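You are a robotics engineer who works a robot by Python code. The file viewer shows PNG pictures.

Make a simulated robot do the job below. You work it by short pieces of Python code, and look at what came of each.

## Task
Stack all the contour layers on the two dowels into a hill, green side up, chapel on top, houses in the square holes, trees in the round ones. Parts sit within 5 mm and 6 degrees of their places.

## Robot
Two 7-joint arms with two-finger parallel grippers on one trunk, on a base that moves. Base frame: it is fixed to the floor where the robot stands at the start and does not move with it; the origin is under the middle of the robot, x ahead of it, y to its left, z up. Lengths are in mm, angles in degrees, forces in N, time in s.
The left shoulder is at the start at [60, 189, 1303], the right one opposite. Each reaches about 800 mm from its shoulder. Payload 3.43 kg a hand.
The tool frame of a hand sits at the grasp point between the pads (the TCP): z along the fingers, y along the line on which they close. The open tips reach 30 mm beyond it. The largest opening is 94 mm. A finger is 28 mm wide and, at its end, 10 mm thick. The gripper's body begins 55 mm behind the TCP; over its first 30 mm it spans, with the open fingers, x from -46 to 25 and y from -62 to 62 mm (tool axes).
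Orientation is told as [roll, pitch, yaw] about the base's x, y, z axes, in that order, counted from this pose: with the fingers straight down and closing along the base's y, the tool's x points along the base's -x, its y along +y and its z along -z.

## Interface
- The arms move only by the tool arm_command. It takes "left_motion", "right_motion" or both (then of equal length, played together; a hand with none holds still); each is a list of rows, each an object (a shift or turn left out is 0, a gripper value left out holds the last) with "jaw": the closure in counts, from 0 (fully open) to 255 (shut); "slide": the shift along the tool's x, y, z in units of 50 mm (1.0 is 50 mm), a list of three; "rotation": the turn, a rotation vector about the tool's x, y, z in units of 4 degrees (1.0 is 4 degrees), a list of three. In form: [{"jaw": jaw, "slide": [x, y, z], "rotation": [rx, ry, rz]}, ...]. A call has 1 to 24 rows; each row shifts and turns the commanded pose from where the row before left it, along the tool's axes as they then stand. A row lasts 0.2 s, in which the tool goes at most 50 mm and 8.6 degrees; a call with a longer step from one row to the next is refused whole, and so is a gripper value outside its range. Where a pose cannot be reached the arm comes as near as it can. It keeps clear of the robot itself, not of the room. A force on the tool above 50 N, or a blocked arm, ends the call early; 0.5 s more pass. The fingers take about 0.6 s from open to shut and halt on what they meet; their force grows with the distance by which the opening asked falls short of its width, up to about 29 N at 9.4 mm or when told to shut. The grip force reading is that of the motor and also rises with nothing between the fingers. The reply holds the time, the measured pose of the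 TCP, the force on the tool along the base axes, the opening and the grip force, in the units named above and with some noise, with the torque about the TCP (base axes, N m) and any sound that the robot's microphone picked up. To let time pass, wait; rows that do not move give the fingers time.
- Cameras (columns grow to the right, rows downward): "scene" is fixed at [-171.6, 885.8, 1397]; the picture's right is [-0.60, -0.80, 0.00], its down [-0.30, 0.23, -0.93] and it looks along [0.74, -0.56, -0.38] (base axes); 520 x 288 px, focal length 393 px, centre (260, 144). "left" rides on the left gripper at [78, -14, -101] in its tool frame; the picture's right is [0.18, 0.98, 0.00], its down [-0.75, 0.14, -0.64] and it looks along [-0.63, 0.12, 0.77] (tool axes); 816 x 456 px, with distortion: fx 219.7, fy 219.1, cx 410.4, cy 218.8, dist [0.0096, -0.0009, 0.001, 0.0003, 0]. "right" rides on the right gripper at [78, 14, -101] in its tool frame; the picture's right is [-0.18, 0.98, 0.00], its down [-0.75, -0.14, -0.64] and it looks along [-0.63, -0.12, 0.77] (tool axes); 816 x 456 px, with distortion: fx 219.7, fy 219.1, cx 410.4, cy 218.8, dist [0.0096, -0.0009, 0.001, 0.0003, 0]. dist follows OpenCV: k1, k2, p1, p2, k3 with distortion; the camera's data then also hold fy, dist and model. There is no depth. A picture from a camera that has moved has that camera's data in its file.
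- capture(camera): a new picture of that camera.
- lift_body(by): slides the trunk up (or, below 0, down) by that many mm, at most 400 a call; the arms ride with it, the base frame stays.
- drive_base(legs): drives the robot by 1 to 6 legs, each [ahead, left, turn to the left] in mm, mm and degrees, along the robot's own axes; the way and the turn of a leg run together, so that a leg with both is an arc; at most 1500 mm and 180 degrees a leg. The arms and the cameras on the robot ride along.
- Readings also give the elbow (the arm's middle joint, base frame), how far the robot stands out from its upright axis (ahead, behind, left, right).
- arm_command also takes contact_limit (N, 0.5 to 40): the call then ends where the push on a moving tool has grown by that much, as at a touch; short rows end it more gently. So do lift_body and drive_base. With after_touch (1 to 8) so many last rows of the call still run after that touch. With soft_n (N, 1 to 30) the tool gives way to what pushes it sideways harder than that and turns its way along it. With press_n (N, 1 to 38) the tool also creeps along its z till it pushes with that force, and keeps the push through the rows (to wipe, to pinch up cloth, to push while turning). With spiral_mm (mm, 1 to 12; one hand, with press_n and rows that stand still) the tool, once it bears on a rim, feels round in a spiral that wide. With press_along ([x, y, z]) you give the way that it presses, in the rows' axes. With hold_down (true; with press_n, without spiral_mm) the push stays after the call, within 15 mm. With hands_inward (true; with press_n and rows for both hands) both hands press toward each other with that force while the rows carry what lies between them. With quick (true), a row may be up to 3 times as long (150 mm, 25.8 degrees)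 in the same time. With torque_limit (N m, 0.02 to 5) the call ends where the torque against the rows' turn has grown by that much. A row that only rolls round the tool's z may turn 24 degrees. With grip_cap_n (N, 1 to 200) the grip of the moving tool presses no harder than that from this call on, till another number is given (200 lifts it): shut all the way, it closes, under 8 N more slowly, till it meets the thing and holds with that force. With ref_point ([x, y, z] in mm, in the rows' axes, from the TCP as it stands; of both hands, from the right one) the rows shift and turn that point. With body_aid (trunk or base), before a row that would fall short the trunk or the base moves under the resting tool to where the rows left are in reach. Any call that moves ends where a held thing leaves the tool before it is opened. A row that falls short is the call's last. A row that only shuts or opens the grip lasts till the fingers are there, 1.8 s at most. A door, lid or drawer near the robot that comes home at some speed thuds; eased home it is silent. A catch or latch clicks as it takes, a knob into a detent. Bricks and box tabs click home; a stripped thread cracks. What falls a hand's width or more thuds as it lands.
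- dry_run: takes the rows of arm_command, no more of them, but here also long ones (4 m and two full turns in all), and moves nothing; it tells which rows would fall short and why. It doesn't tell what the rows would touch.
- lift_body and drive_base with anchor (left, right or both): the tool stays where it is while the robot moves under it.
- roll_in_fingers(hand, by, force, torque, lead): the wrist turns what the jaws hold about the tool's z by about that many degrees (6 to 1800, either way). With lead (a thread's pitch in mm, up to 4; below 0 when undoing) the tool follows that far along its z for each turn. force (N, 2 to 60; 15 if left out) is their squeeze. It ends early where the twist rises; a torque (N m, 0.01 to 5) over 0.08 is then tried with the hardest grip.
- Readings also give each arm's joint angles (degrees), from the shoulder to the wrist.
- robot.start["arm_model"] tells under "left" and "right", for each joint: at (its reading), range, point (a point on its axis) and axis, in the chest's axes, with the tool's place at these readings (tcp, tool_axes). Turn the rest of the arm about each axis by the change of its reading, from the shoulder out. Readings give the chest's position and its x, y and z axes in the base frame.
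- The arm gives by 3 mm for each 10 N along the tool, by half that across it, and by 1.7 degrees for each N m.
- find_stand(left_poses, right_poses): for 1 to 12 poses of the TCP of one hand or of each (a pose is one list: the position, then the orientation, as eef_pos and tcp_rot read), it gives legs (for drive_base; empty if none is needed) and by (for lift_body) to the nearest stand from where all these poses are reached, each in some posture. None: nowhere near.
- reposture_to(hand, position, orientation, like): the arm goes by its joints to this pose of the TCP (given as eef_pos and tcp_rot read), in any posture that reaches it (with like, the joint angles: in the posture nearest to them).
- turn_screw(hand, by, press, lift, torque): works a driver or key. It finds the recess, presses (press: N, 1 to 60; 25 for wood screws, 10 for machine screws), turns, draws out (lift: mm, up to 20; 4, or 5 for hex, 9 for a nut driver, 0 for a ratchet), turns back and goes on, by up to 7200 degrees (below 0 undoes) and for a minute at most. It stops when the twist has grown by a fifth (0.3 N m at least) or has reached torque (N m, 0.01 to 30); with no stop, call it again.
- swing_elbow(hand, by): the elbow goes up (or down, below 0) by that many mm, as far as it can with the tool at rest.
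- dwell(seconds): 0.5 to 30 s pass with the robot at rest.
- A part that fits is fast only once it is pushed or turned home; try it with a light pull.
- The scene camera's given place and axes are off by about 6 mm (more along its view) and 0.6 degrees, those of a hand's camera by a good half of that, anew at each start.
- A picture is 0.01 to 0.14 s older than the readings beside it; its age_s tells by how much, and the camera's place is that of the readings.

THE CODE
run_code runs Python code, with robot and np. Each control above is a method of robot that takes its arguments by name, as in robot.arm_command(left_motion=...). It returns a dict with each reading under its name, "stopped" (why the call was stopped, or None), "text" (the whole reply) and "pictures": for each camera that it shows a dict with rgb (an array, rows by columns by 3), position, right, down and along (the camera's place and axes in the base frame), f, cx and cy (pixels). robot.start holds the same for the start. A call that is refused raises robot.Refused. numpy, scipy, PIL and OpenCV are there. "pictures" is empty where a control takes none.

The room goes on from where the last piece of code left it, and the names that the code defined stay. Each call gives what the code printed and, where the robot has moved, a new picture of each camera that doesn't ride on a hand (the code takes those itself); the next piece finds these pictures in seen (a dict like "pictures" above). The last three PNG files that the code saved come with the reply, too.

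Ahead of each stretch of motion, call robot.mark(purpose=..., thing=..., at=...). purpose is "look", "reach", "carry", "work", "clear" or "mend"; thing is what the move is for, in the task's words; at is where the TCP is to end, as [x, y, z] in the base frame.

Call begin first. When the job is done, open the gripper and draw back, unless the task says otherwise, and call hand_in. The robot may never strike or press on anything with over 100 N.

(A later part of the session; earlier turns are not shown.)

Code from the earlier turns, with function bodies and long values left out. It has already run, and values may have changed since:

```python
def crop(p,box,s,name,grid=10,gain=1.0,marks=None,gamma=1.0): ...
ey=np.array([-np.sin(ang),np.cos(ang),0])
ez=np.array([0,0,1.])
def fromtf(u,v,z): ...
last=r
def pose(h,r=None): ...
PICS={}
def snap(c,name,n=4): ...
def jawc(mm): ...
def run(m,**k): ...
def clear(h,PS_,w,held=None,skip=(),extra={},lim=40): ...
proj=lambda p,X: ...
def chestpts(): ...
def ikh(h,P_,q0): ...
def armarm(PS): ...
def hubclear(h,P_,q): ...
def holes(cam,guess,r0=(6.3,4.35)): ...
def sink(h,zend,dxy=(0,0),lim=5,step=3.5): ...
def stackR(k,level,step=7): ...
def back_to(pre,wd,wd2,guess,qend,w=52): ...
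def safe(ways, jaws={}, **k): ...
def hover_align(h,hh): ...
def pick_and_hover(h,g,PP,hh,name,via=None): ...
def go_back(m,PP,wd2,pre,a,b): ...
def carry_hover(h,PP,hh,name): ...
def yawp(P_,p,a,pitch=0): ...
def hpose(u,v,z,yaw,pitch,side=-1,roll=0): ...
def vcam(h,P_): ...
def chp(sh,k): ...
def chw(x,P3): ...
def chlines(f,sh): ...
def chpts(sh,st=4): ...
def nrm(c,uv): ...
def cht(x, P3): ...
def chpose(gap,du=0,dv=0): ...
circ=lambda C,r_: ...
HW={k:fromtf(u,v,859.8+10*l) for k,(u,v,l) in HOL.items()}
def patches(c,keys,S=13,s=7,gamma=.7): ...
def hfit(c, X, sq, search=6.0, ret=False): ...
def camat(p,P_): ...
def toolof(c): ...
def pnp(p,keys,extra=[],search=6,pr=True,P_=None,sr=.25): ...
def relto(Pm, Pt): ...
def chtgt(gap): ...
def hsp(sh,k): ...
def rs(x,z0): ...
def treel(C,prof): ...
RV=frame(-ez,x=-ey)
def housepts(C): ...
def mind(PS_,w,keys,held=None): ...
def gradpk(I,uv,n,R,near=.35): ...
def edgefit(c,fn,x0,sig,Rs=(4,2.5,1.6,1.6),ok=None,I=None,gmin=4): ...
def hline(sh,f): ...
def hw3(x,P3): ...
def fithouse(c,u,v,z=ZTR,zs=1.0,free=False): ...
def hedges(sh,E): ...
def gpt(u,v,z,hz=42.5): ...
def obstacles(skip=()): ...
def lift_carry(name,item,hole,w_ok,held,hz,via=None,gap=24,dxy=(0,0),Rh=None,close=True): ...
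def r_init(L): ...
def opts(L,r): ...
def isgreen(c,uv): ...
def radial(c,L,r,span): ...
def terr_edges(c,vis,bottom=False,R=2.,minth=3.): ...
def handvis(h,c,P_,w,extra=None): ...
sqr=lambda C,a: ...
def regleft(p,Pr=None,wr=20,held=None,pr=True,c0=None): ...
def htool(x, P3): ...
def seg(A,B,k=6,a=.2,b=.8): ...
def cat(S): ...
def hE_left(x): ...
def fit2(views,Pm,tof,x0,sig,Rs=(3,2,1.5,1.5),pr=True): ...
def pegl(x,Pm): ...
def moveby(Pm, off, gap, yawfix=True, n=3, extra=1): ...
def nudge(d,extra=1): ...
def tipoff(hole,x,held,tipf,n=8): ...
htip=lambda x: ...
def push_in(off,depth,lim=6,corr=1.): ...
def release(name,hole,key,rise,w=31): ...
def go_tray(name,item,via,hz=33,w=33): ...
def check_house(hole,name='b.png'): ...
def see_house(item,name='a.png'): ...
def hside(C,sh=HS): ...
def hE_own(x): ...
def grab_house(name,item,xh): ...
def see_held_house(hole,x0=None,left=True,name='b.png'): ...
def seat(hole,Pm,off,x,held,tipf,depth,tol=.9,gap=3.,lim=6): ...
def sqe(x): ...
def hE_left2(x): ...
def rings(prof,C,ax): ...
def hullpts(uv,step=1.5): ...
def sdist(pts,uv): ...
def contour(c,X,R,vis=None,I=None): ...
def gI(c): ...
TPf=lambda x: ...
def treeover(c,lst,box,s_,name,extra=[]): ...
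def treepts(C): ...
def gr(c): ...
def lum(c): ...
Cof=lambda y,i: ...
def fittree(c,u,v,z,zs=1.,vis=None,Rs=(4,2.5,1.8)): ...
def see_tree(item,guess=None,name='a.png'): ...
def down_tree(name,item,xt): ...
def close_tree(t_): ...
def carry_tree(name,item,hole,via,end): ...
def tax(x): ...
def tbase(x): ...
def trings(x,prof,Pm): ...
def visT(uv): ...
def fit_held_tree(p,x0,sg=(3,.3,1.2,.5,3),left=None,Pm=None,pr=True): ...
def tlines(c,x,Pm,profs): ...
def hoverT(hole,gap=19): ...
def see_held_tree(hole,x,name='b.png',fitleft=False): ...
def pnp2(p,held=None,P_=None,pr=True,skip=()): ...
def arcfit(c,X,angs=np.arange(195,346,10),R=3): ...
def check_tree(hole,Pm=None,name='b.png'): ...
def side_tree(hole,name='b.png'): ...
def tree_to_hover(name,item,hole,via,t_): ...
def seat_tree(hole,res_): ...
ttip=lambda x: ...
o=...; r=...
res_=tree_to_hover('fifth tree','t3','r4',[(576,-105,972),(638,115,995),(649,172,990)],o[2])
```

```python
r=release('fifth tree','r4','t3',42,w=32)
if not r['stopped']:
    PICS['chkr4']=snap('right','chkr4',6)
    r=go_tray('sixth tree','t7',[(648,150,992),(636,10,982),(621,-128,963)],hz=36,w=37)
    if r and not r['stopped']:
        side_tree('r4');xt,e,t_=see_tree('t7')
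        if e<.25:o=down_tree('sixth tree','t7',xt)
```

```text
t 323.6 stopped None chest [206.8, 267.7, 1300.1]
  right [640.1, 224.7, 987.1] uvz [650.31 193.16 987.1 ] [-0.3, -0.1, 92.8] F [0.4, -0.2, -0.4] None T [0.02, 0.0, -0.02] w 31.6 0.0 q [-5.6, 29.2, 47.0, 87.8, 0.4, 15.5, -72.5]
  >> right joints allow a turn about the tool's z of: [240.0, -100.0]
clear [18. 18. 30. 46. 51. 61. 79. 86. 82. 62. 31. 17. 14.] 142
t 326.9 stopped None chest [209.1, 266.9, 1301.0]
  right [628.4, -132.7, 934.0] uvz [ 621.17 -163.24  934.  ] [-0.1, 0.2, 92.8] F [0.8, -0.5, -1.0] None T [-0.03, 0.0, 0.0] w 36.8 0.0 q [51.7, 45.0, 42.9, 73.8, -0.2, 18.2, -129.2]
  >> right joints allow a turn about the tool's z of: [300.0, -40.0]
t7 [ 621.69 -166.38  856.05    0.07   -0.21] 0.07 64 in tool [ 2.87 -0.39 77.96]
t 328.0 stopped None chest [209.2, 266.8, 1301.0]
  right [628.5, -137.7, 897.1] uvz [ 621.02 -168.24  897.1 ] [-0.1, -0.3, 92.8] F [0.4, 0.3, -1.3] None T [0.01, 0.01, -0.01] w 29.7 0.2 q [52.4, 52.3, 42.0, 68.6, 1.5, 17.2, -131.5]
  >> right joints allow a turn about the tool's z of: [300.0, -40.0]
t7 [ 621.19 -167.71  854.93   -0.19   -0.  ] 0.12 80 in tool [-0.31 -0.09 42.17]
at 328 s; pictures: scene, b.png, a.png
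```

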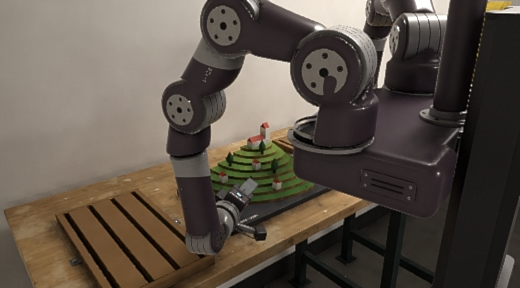

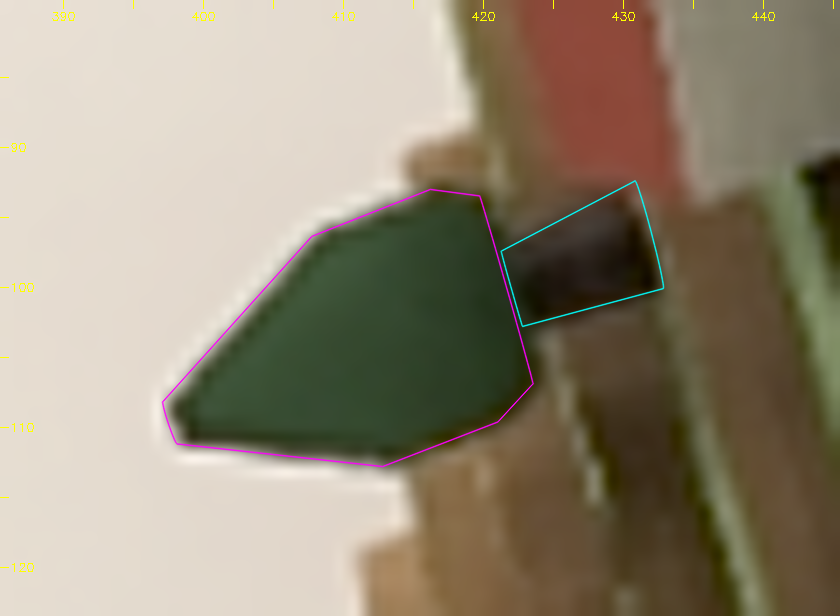

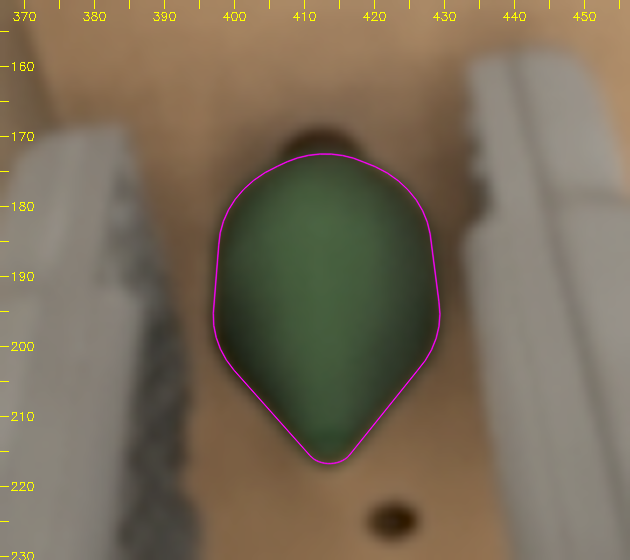

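```python
clear('right',[(HW['r3']+ez*42.5,RV)],33,lim=30)
res_=tree_to_hover('sixth tree','t7','r3',[(621,-110,965),(623,60,980),(624,110,977)],o[2])
```

```text
right {('hill2', 'hand'): (23.3, 0.0, 'f2'), ('hill3', 'hand'): (13.3, 0.0, 'f2'), ('hill4', 'hand'): (3.3, 0.0, 'f2'), ('hill5', 'hand'): (17.8, 0.0, 'f2')}
t 329.0 stopped None chest [209.1, 266.9, 1301.0]
  right [629.3, -136.1, 897.1] uvz [ 621.9  -166.68  897.1 ] [0.0, -0.4, 92.8] F [-0.2, 0.2, 0.4] None T [0.02, -0.01, -0.04] w 19.8 28.9 q [52.3, 52.3, 42.1, 68.6, 1.4, 17.2, -131.3]
  >> right joints allow a turn about the tool's z of: [300.0, -40.0]
13 every row is in reach
clear hand 30.8 held [18. 27. 49. 63. 68. 70. 63. 61. 44. 29. 18. 14.] left arm 179.9
t 332.6 stopped None chest [207.4, 268.4, 1301.2]
  right [615.1, 160.8, 960.2] uvz [622.22 130.56 960.2 ] [0.2, 0.2, 92.8] F [-0.3, 0.1, -0.6] None T [-0.03, -0.03, 0.0] w 19.8 28.8 q [3.7, 29.0, 52.1, 91.7, -1.2, 7.3, -80.2]
  >> right joints allow a turn about the tool's z of: [250.0, -250.0]
tree in hand [ 0.42 -0.15 41.33  0.27 -0.8 ] tip [-0.64 -0.41 50.32] [(36, 0.05, 0.1), (10, -0.11, 0.07)]
pnp2 495 edge med 0.12 shift [ 1.19  0.07 -0.39] rot [-0.26  0.1  -0.02] sd [0.1  0.12 0.08] {'r1': [0.2, 0.0]}
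hole seen at [0.27 0.15] 45 0.8 3.08
left reg 317 [-0.55  0.02 -0.03  0.01  0.02 -0.06] med 0.13 sil [-0.1  0.1  0.1 -0. ]
tip - hole [-0.37  0.93 18.78]
at 333 s; pictures: scene, b.png
```

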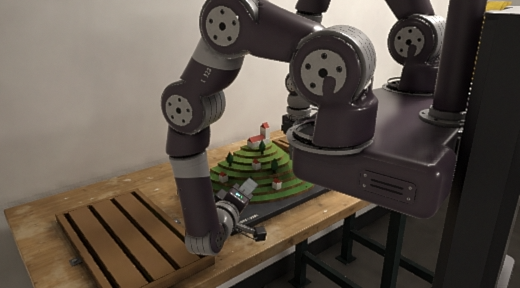

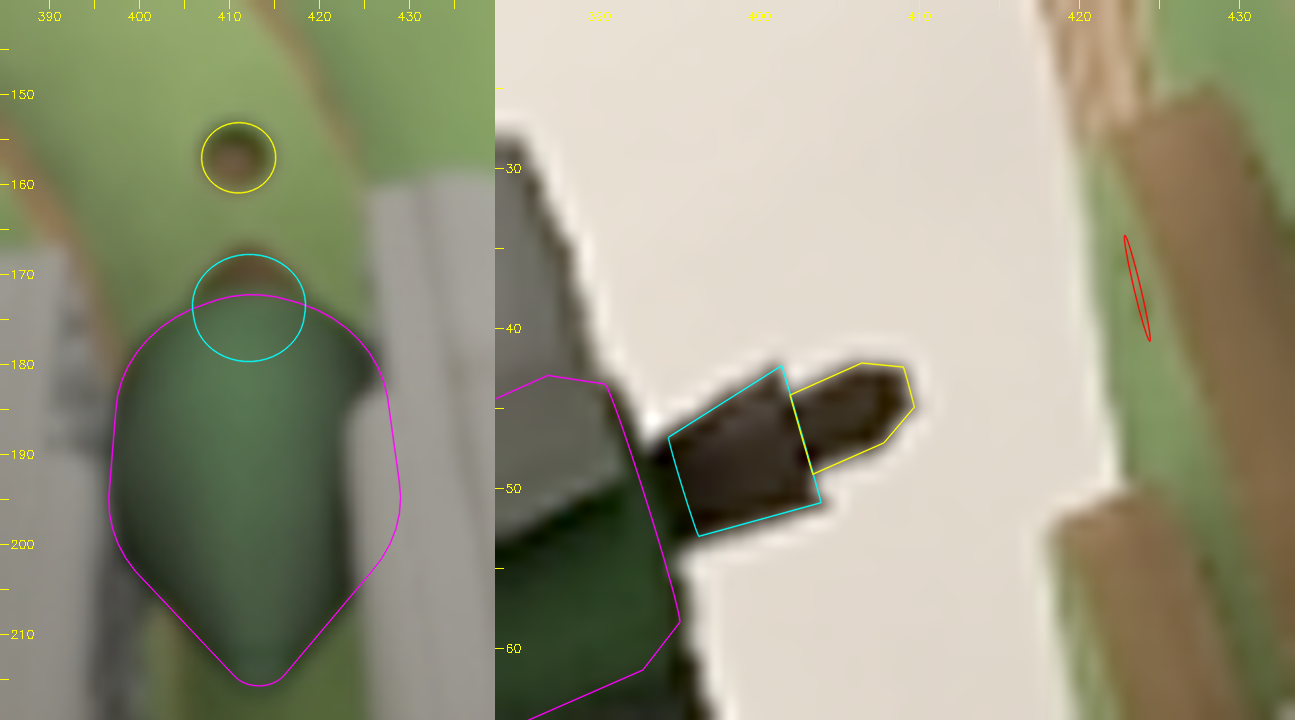

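```python
off=seat_tree('r3',res_)
```

```text
t 333.5 stopped None chest [207.5, 268.4, 1301.2]
  right [615.6, 158.9, 944.2] uvz [622.63 128.64 944.2 ] [-0.1, -0.3, 92.7] F [-0.4, -0.4, 0.0] None T [-0.03, 0.03, 0.02] w 19.8 29.1 q [4.1, 32.1, 52.7, 89.6, 1.8, 5.4, -83.6]
  >> right joints allow a turn about the tool's z of: [360.0, -90.0]
pnp2 486 edge med 0.12 shift [ 1.22  0.92 -0.92] rot [-0.4   0.13  0.06] sd [0.09 0.11 0.07] {'r1': [0.3, -0.1]}
tip - hole [0.04 0.03 2.26] tilt/yaw [-0.09  0.04 -0.04]
t 335.3 stopped stopped in row 5 (right hand): the force on the tool changed by as much as was asked; the commanded pose now lies on the row's line, as far along as the tool got chest [207.2, 268.5, 1301.2]
  right [616.8, 160.0, 933.0] uvz [623.88 129.68 933.  ] [-0.1, -0.3, 92.7] F [0.8, 0.7, 2.3] None T [0.06, 0.02, 0.0] w 19.8 29.3 q [4.2, 34.2, 53.1, 87.9, 2.5, 4.6, -84.4]
  >> right joints allow a turn about the tool's z of: [360.0, -90.0]
  >> stopped in row 5 (right hand): the force on the tool changed by as much as was asked; the commanded pose now lies on the row's line, as far along as the tool got
pnp2 488 edge med 0.13 shift [-0.28 -0.35 -0.78] rot [-0.38  0.15  0.03] sd [0.08 0.1  0.07] {'r1': [0.2, -0.1]}
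tip - hole [-0.23 -0.19 -8.8 ] tilt/yaw [-0.08  0.06 -0.07]
at 335 s; pictures: scene, a.png
```

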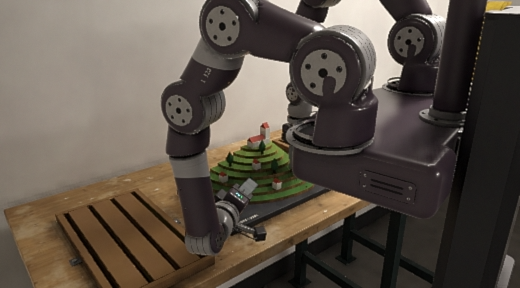

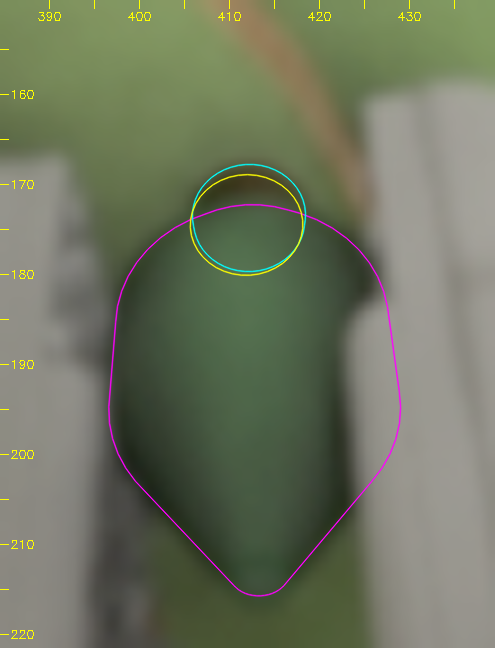

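```python
r=release('sixth tree','r3','t7',42,w=32)
if not r['stopped']:
    PICS['chkr3']=snap('right','chkr3',6)
    r=go_tray('seventh tree','t4',[(618,85,980),(590,-60,972),(568,-178,960)],hz=36,w=37)
    if r and not r['stopped']:
        side_tree('r3');xt,e,t_=see_tree('t4')
        if e<.25:o=down_tree('seventh tree','t4',xt)
```

```text
t 336.7 stopped None chest [207.2, 268.3, 1301.2]
  right [615.9, 158.1, 976.6] uvz [622.89 127.82 976.6 ] [-0.4, -0.3, 92.5] F [0.8, 0.5, 0.1] None T [0.01, -0.01, -0.01] w 31.7 0.0 q [4.2, 25.8, 51.8, 94.1, 1.2, 7.9, -82.9]
  >> right joints allow a turn about the tool's z of: [360.0, -90.0]
clear [18. 17. 31. 62. 79. 90. 88. 84. 65. 32. 17. 14.] 188
t 339.9 stopped None chest [206.6, 266.2, 1301.8]
  right [577.8, -186.9, 931.6] uvz [ 567.98 -214.9   931.6 ] [0.2, -0.1, 93.2] F [0.4, -0.1, -0.1] None T [0.0, 0.03, 0.01] w 37.1 0.2 q [62.5, 45.0, 43.1, 73.9, -0.1, 18.2, -140.5]
  >> right joints allow a turn about the tool's z of: [310.0, -30.0]
t4 [ 566.9  -217.63  855.5     0.27   -0.29] 0.06 65 in tool [ 2.85  0.84 76.09]
t 341.0 stopped None chest [206.8, 266.0, 1301.8]
  right [576.6, -188.8, 898.2] uvz [ 566.69 -216.74  898.2 ] [0.0, 0.0, 92.9] F [-0.2, 0.4, 0.3] None T [-0.01, 0.01, -0.01] w 29.8 0.1 q [62.9, 51.4, 42.9, 69.5, 0.1, 16.1, -140.7]
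  >> right joints allow a turn about the tool's z of: [310.0, -30.0]
t4 [ 567.11 -217.4   855.98    0.4     0.01] 0.12 80 in tool [ 0.66 -0.42 42.22]
at 341 s; pictures: scene, b.png, a.png
```

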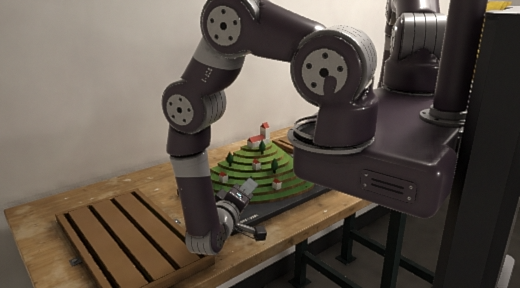

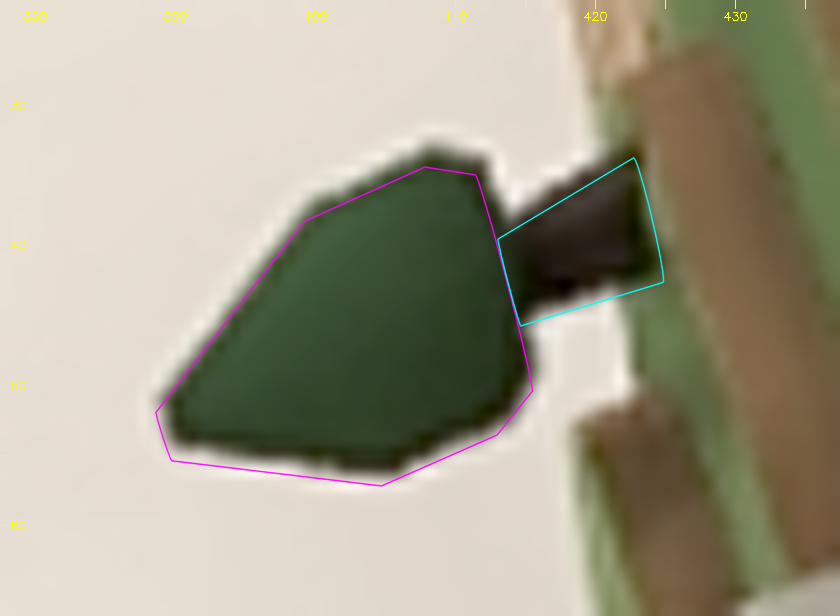

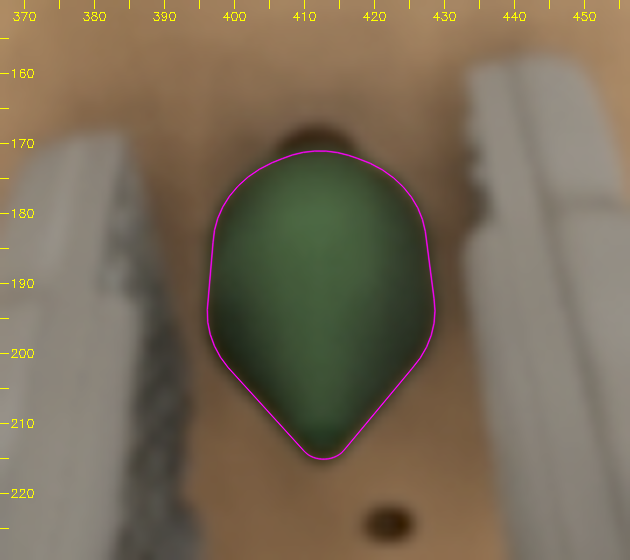

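```python
clear('right',[(HW['r1']+ez*42.5,RV)],31,lim=30)
res_=tree_to_hover('seventh tree','t4','r1',[(567,-160,958),(568,60,960),(569,122,957)],o[2])
```

```text
right {('board', 'hand'): (24.3, 0.0, 'f2'), ('hill1', 'hand'): (13.3, 0.0, 'f2'), ('hill2', 'hand'): (3.3, 0.0, 'f2'), ('hill3', 'hand'): (18.8, 0.0, 'f2'), ('pr3', 'hand'): (12.9, 0.0, 'f2b')}
t 342.0 stopped None chest [206.7, 266.1, 1301.8]
  right [576.4, -189.8, 896.9] uvz [ 566.44 -217.73  896.9 ] [0.1, 0.0, 92.3] F [0.8, -0.5, -0.5] [0.13, 0.1, 0.31] T [0.05, -0.02, 0.0] w 19.5 29.3 q [63.0, 51.7, 42.7, 69.2, -0.1, 16.5, -140.0]
  >> right joints allow a turn about the tool's z of: [310.0, -30.0]
15 every row is in reach
clear hand 24.1 held [17. 26. 47. 57. 60. 61. 61. 60. 44. 44. 38. 27. 18. 14.] left arm 157.2
t 346.1 stopped None chest [207.9, 268.4, 1300.8]
  right [558.2, 172.8, 941.4] uvz [565.97 145.33 941.4 ] [-0.2, 0.2, 93.2] F [-0.2, 0.4, 0.4] None T [-0.03, -0.02, 0.01] w 19.5 29.3 q [-1.3, 22.8, 65.4, 92.3, 14.1, -0.8, -91.0]
  >> right joints allow a turn about the tool's z of: [360.0, -260.0]
tree in hand [ 0.61 -0.04 40.53  0.48 -1.62] tip [-0.92 -0.42 49.52] [(35, 0.05, 0.09), (10, -0.09, 0.05)]
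pnp2 569 edge med 0.12 shift [ 1.13 -0.46 -0.47] rot [-0.17  0.08  0.02] sd [0.09 0.18 0.17] 
hole seen at [0.12 0.4 ] 44 1.0 3.16
left reg 306 [-0.01  0.14 -0.95  0.02 -0.11  0.01] med 0.18 sil [-0.1  0.1  0.1  0.1]
tip - hole [-2.02  1.57 20.71]
at 346 s; pictures: scene, b.png
```

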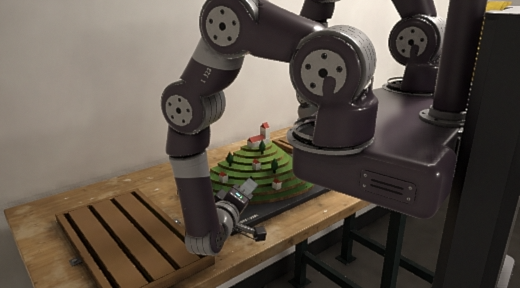

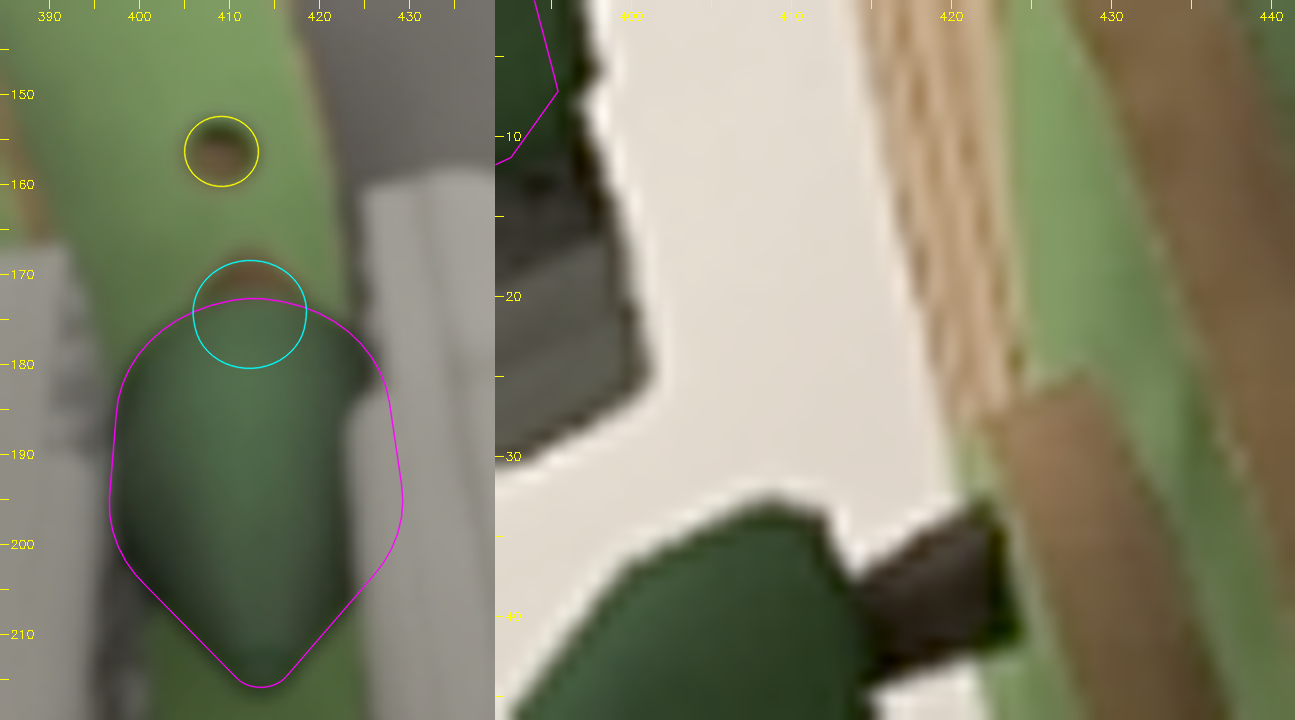

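```python
_mv=moveby
moveby=lambda Pm,off,gap,**k:_mv(Pm,off,gap,yawfix=False)
off=seat_tree('r1',res_)
moveby=_mv
```

```text
t 346.9 stopped None chest [207.9, 268.4, 1300.8]
  right [560.5, 173.0, 922.9] uvz [568.28 145.41 922.9 ] [-0.2, 0.2, 93.3] F [0.7, -0.1, 0.2] None T [0.0, -0.03, 0.03] w 19.5 28.9 q [-1.0, 25.3, 68.6, 86.6, 13.2, -0.9, -90.3]
  >> right joints allow a turn about the tool's z of: [360.0, -260.0]
pnp2 477 edge med 0.13 shift [ 0.82 -1.48 -0.8 ] rot [-0.11  0.17  0.05] sd [0.11 0.2  0.18] 
tip - hole [-0.22  0.29  1.87] tilt/yaw [-0.3  -0.04  0.55]
t 348.2 stopped None chest [207.8, 268.3, 1300.9]
  right [559.6, 172.0, 912.9] uvz [567.33 144.46 912.9 ] [-0.1, 0.2, 93.2] F [-0.8, 1.0, 4.5] None T [0.09, 0.09, -0.02] w 19.5 29.1 q [-1.0, 26.8, 70.0, 83.9, 12.8, -0.9, -89.9]
  >> right joints allow a turn about the tool's z of: [360.0, -250.0]
pnp2 422 edge med 0.12 shift [ 1.94 -0.58 -0.3 ] rot [-0.25  0.12 -0.02] sd [0.13 0.2  0.18] 
tip - hole [-0.1   0.1  -7.63] tilt/yaw [-0.45  0.01  0.38]
at 348 s; pictures: scene, a.png
```

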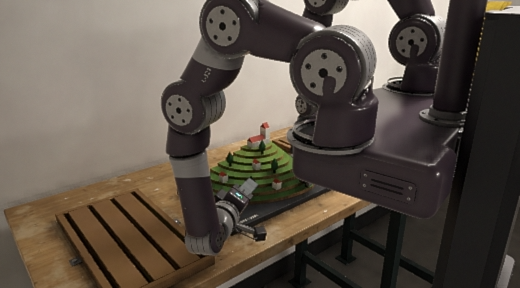

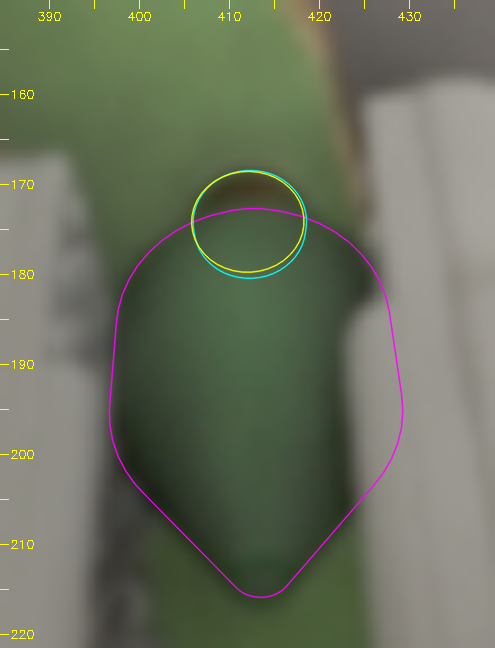

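```python
r=release('seventh tree','r1','t4',44,w=31)
p=snap('right','chkr1',8);Pm=pnp2(p);c=camat(p,Pm);uv=proj(c,HW['r1']+ez*24)[0].astype(int);treeover(c,[(HW['r1'],ez)],(uv[0]-40,uv[1]-40,uv[0]+40,uv[1]+40),7,'a.png',[circ(HW['r1'],4.5)])
PL0=pose('left')
for PR,PLn in [((fromtf(540,30,1060),RV),(PL0[0]+ez*100-PL0[1][:,2]*50,PL0[1])),((fromtf(560,70,1080),RV),hpose(520,440,1030,-52,15,-1,15))]:
    for h,P_ in(('right',PR),('left',PLn)):
        c=vcam(h,P_);vis=handvis(h,c,P_,90);X=np.array([HW[k]+ez*15 for k in HW]);uv=proj(c,X);ok=vis(uv)&(uv[:,1]>8)&(uv[:,0]>8)&(uv[:,0]<808)
        print(h,ikh(h,P_,last[h+'_joint angles']).round(0),[k for k,o_ in zip(HW,ok) if o_]);clear(h,[P_],90,lim=70,extra={'chest':chestpts()})
```

```text
t 349.9 stopped None chest [207.6, 268.5, 1300.7]
  right [560.5, 170.9, 956.3] uvz [568.18 143.32 956.3 ] [-0.3, 0.2, 93.2] F [0.7, -0.1, -0.1] None T [0.0, -0.02, 0.01] w 30.7 0.0 q [-1.0, 23.3, 59.6, 97.8, 13.5, -1.0, -90.7]
  >> right joints allow a turn about the tool's z of: [360.0, -250.0]
pnp2 584 edge med 0.12 shift [ 1.75  0.68 -0.63] rot [-0.15  0.03  0.04] sd [0.09 0.19 0.14] 
right [  26.   10.   40.  125.   -0.    5. -104.] ['s2', 'r1', 'r3', 'r4']
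right {('chest', 'hand'): (67.1, 0.0, 'car')}
left [ 26.  46.  67.  77. -98. -87.  51.] ['s1', 's2', 's3', 's5', 'r1b', 'r2', 'r3', 'r4', 'r5', 'r7']
left {}
right [ 16.  17.  24. 132.  -0.   7. -94.] ['s2', 'r1', 'r2', 'r3', 'r4']
right {}
left [ 29.  38.  67.  89. -90. -75.  62.] ['s1', 's2', 's3', 's5', 'r2', 'r4', 'r5', 'r7']
left {('chest', 'hand'): (45.4, 0.0, 'cam')}
at 350 s; pictures: scene, a.png
```

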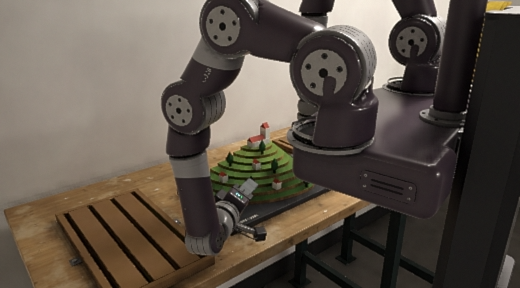

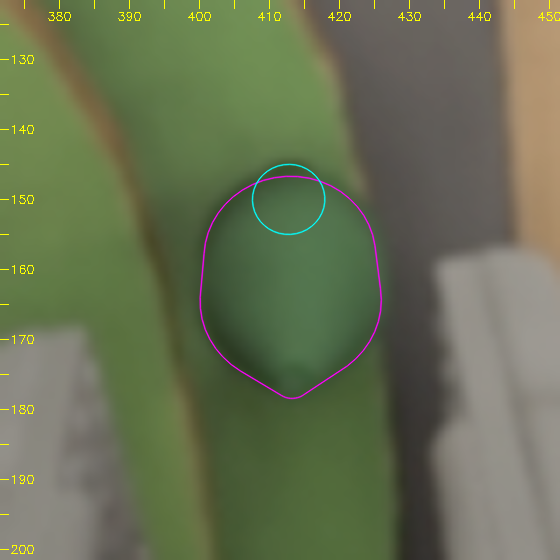

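```python
P0=pose('right');PR=(fromtf(555,40,1050),P0[1]);PLn=(PL0[0]+ez*100-PL0[1][:,2]*50,PL0[1])
m,PS=safe({'right':[(P0[0]+ez*45-ey*10,P0[1]),PR],'left':[PLn]},smooth=.6,v=30,w=5)
n=len(m['right_motion'])
for h in('right','left'):
    for i,r_ in enumerate(m[h+'_motion']):
        if i>=2:r_['jaw']=int(round(jawc(31)*max(0,1-(i-1)/(n-3))))
print(n,robot.dry_run(**m)['text'],armarm(PS));clear('right',PS['right'][2:],94,lim=40,extra={'chest':chestpts()});clear('left',PS['left'][2:],94,lim=40,extra={'chest':chestpts()})
robot.mark(purpose='clear',thing='finished hill',at=list(PR[0]));r=run(m)
pr_=snap('right','RF',10);pl=snap('left','LF',12);ps=snap('scene','SF',12)
crop(pr_,(130,0,480,290),4,'a.png',grid=0,gamma=.8);crop(pl,(380,0,620,300),4,'b.png',grid=0,gamma=.7);crop(ps,(165,110,345,240),8,'c.png',grid=0,gamma=.75)
```

```text
7 every row is in reach [154. 158. 172. 198. 230. 263. 283. 283.]
right {('pr3', 'hand'): (18.9, 0.0, 'f2')}
left {('board', 'hand'): (39.5, 0.0, 'f1b')}
t 351.8 stopped None chest [207.8, 268.1, 1300.8]
  right [553.1, 67.4, 1048.5] uvz [ 555.73   40.3  1048.5 ] [-0.2, 0.1, 93.3] F [-0.9, -0.1, -0.4] None T [0.02, -0.02, 0.01] w 94.1 0.1 q [23.0, 14.3, 39.1, 122.6, -0.3, 3.7, -100.9]
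  left [506.8, 450.8, 1039.9] uvz [ 528.22  425.5  1039.9 ] [-87.6, -30.0, 32.1] F [1.0, -0.3, 0.3] None T [-0.01, 0.01, -0.04] w 94.0 0.1 q [26.0, 44.4, 69.0, 75.4, -97.4, -86.8, 51.2]
  >> left joints allow a turn about the tool's z of: [230.0, -130.0]
  >> right joints allow a turn about the tool's z of: [360.0, -230.0]
at 352 s; pictures: scene, a.png, b.png, c.png
```

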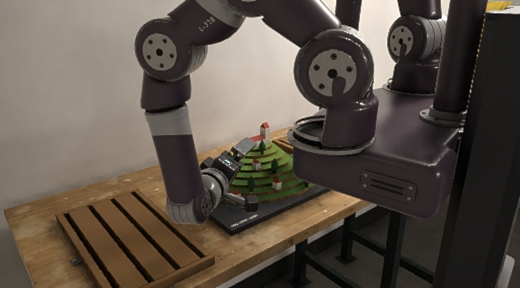

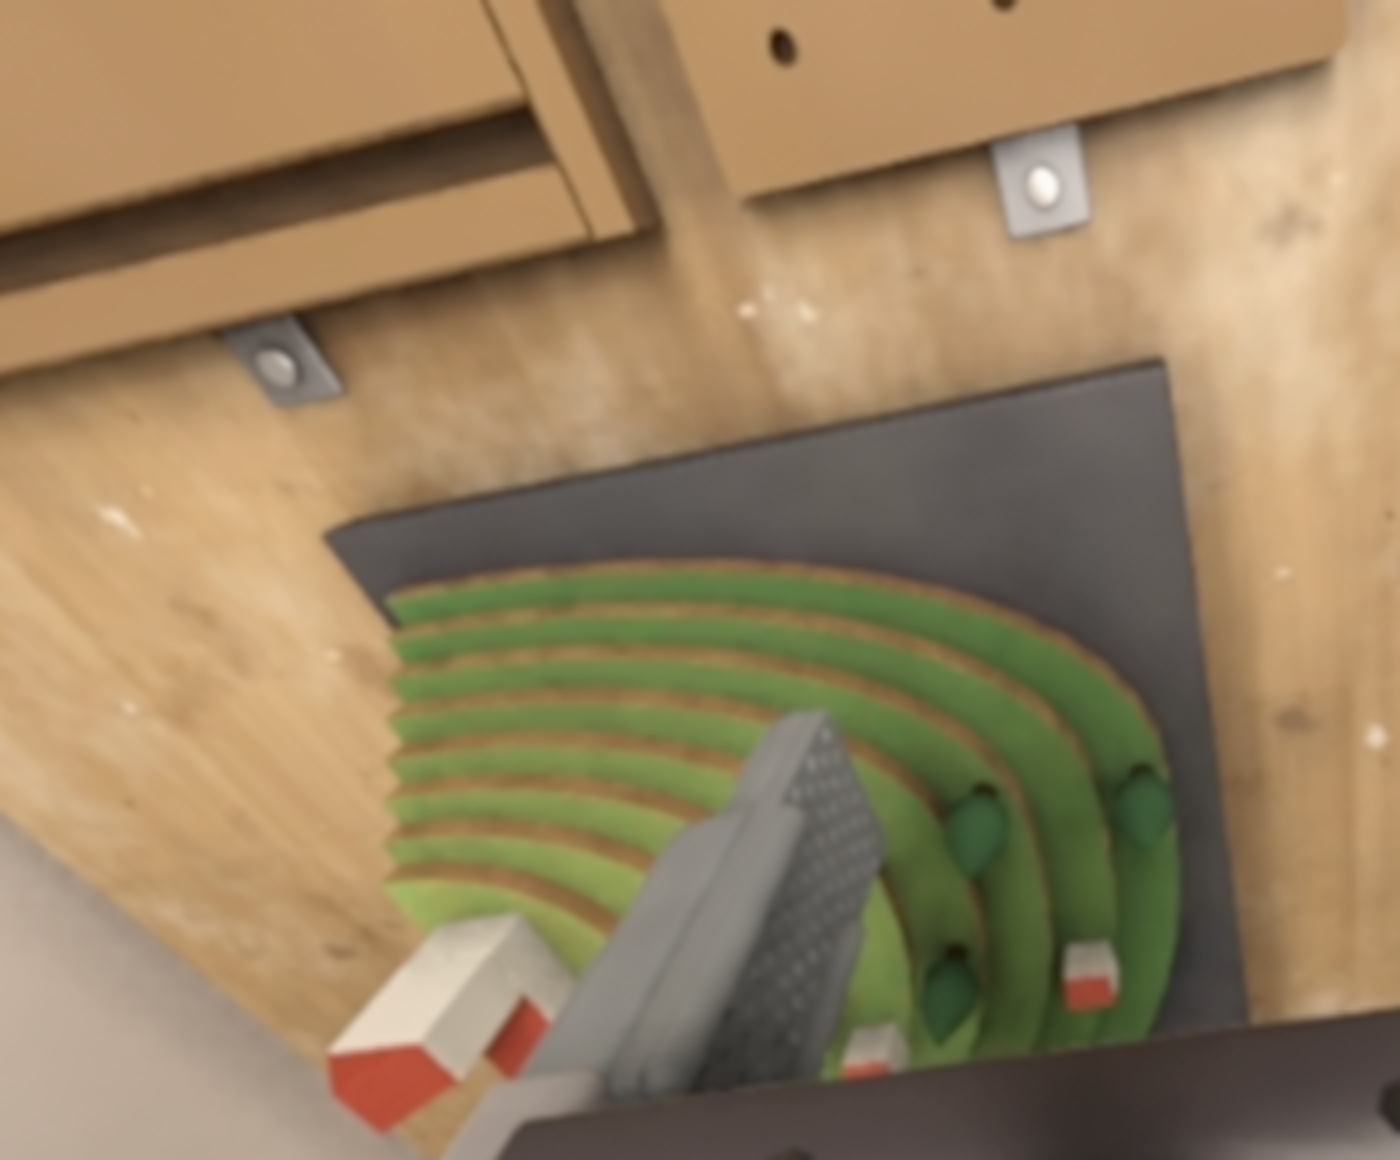

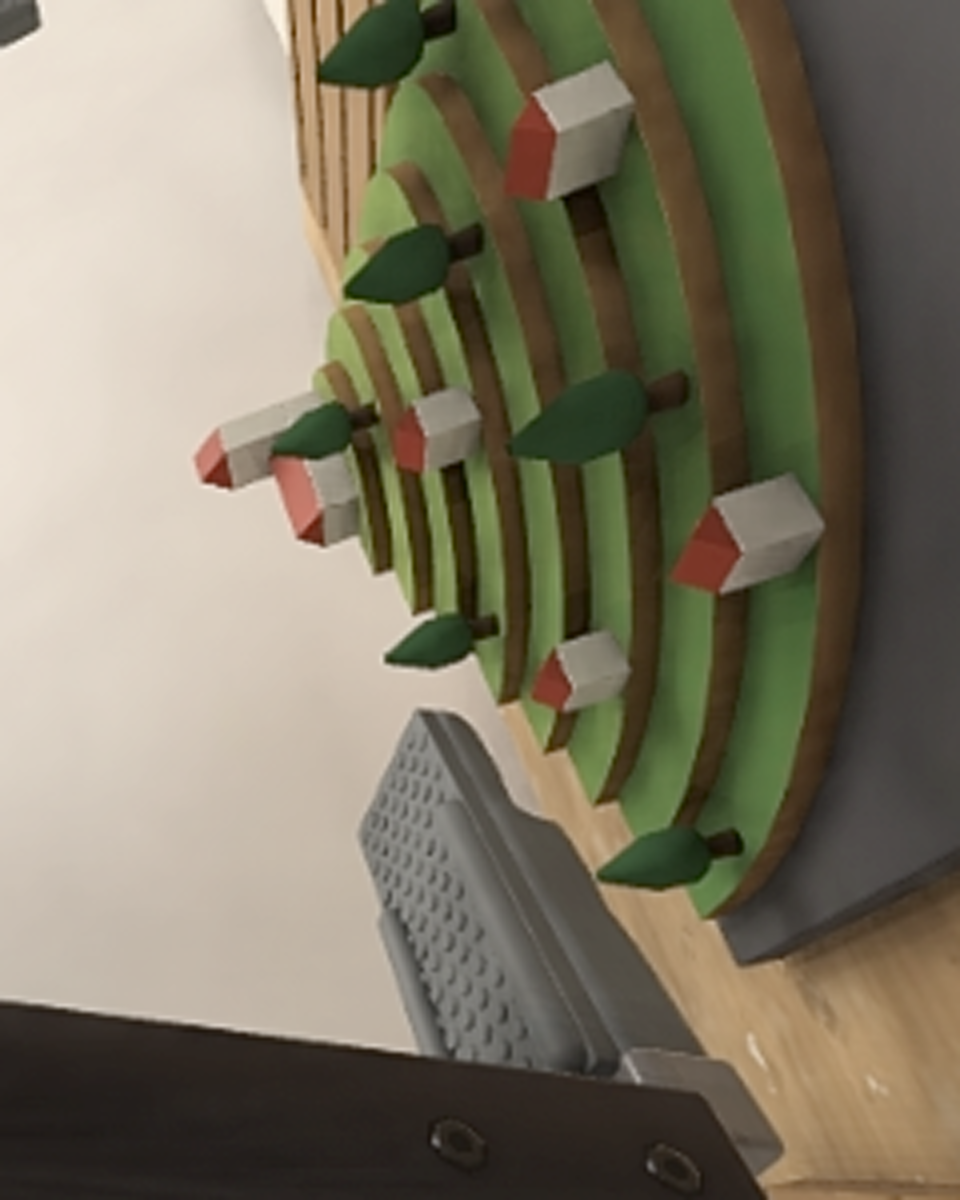

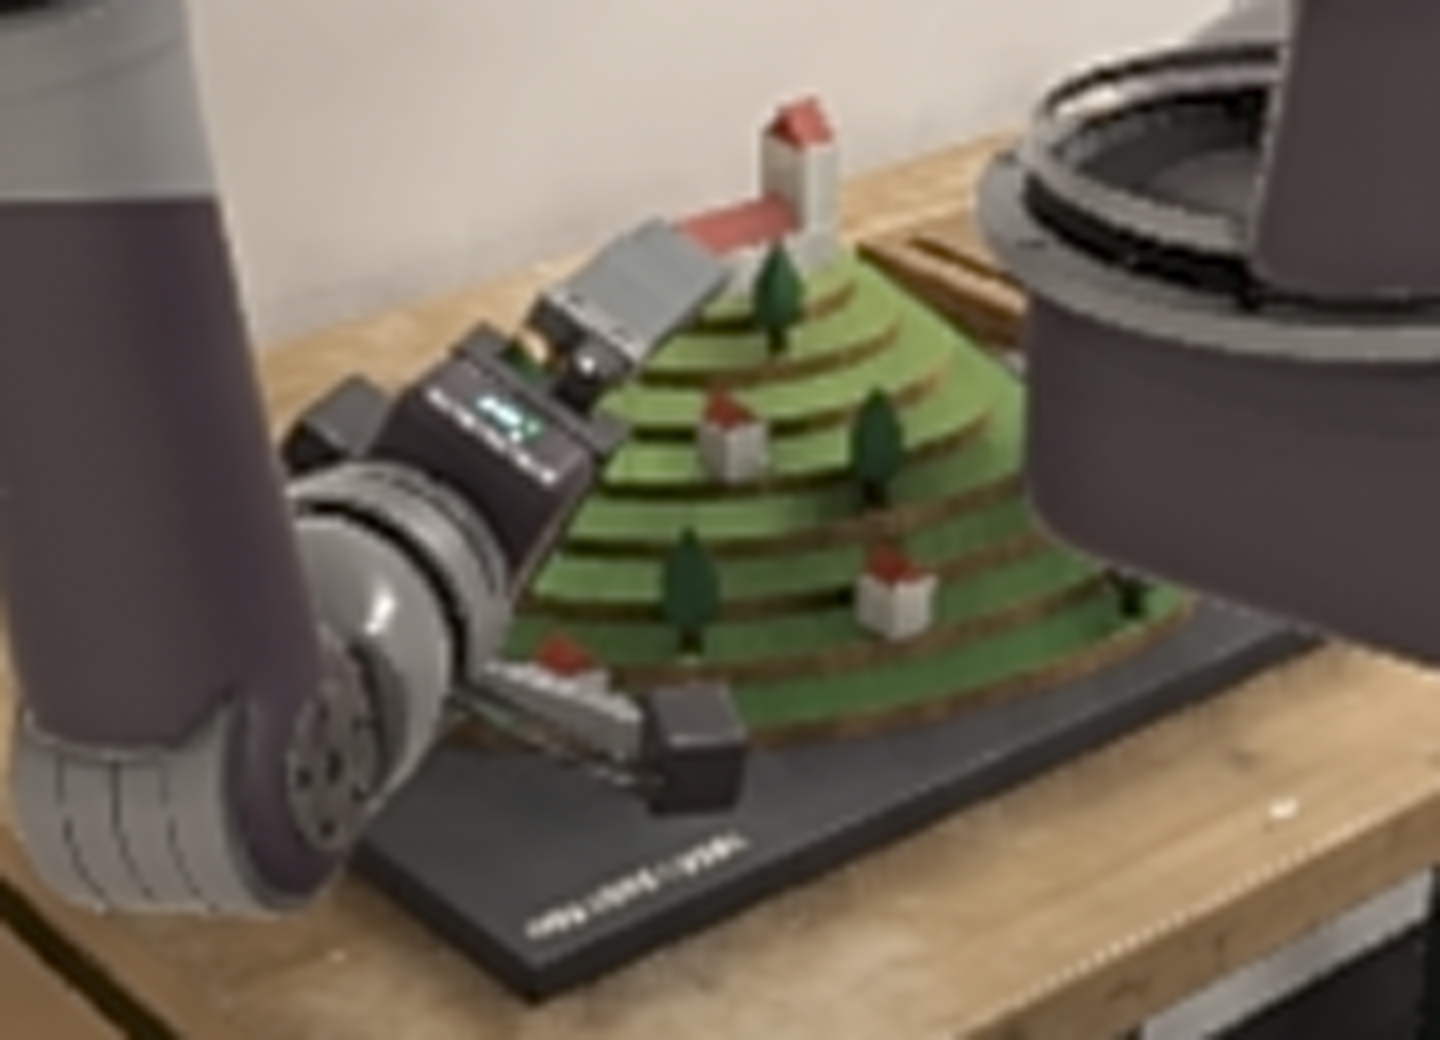

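```python
from PIL import Image
for cam in ['scene','left','right']:
    r = robot.capture(camera=cam)
    p = r['pictures'][cam]
    im = Image.fromarray(np.asarray(p['rgb']).astype('uint8'))
    s = 3 if cam=='scene' else 2
    im.resize((im.width*s, im.height*s), Image.LANCZOS).save(f'/tmp/final_{cam}.png')
print(r['text'])
```

```text
taken
at 352 s; pictures: final_scene.png, final_left.png, final_right.png
```

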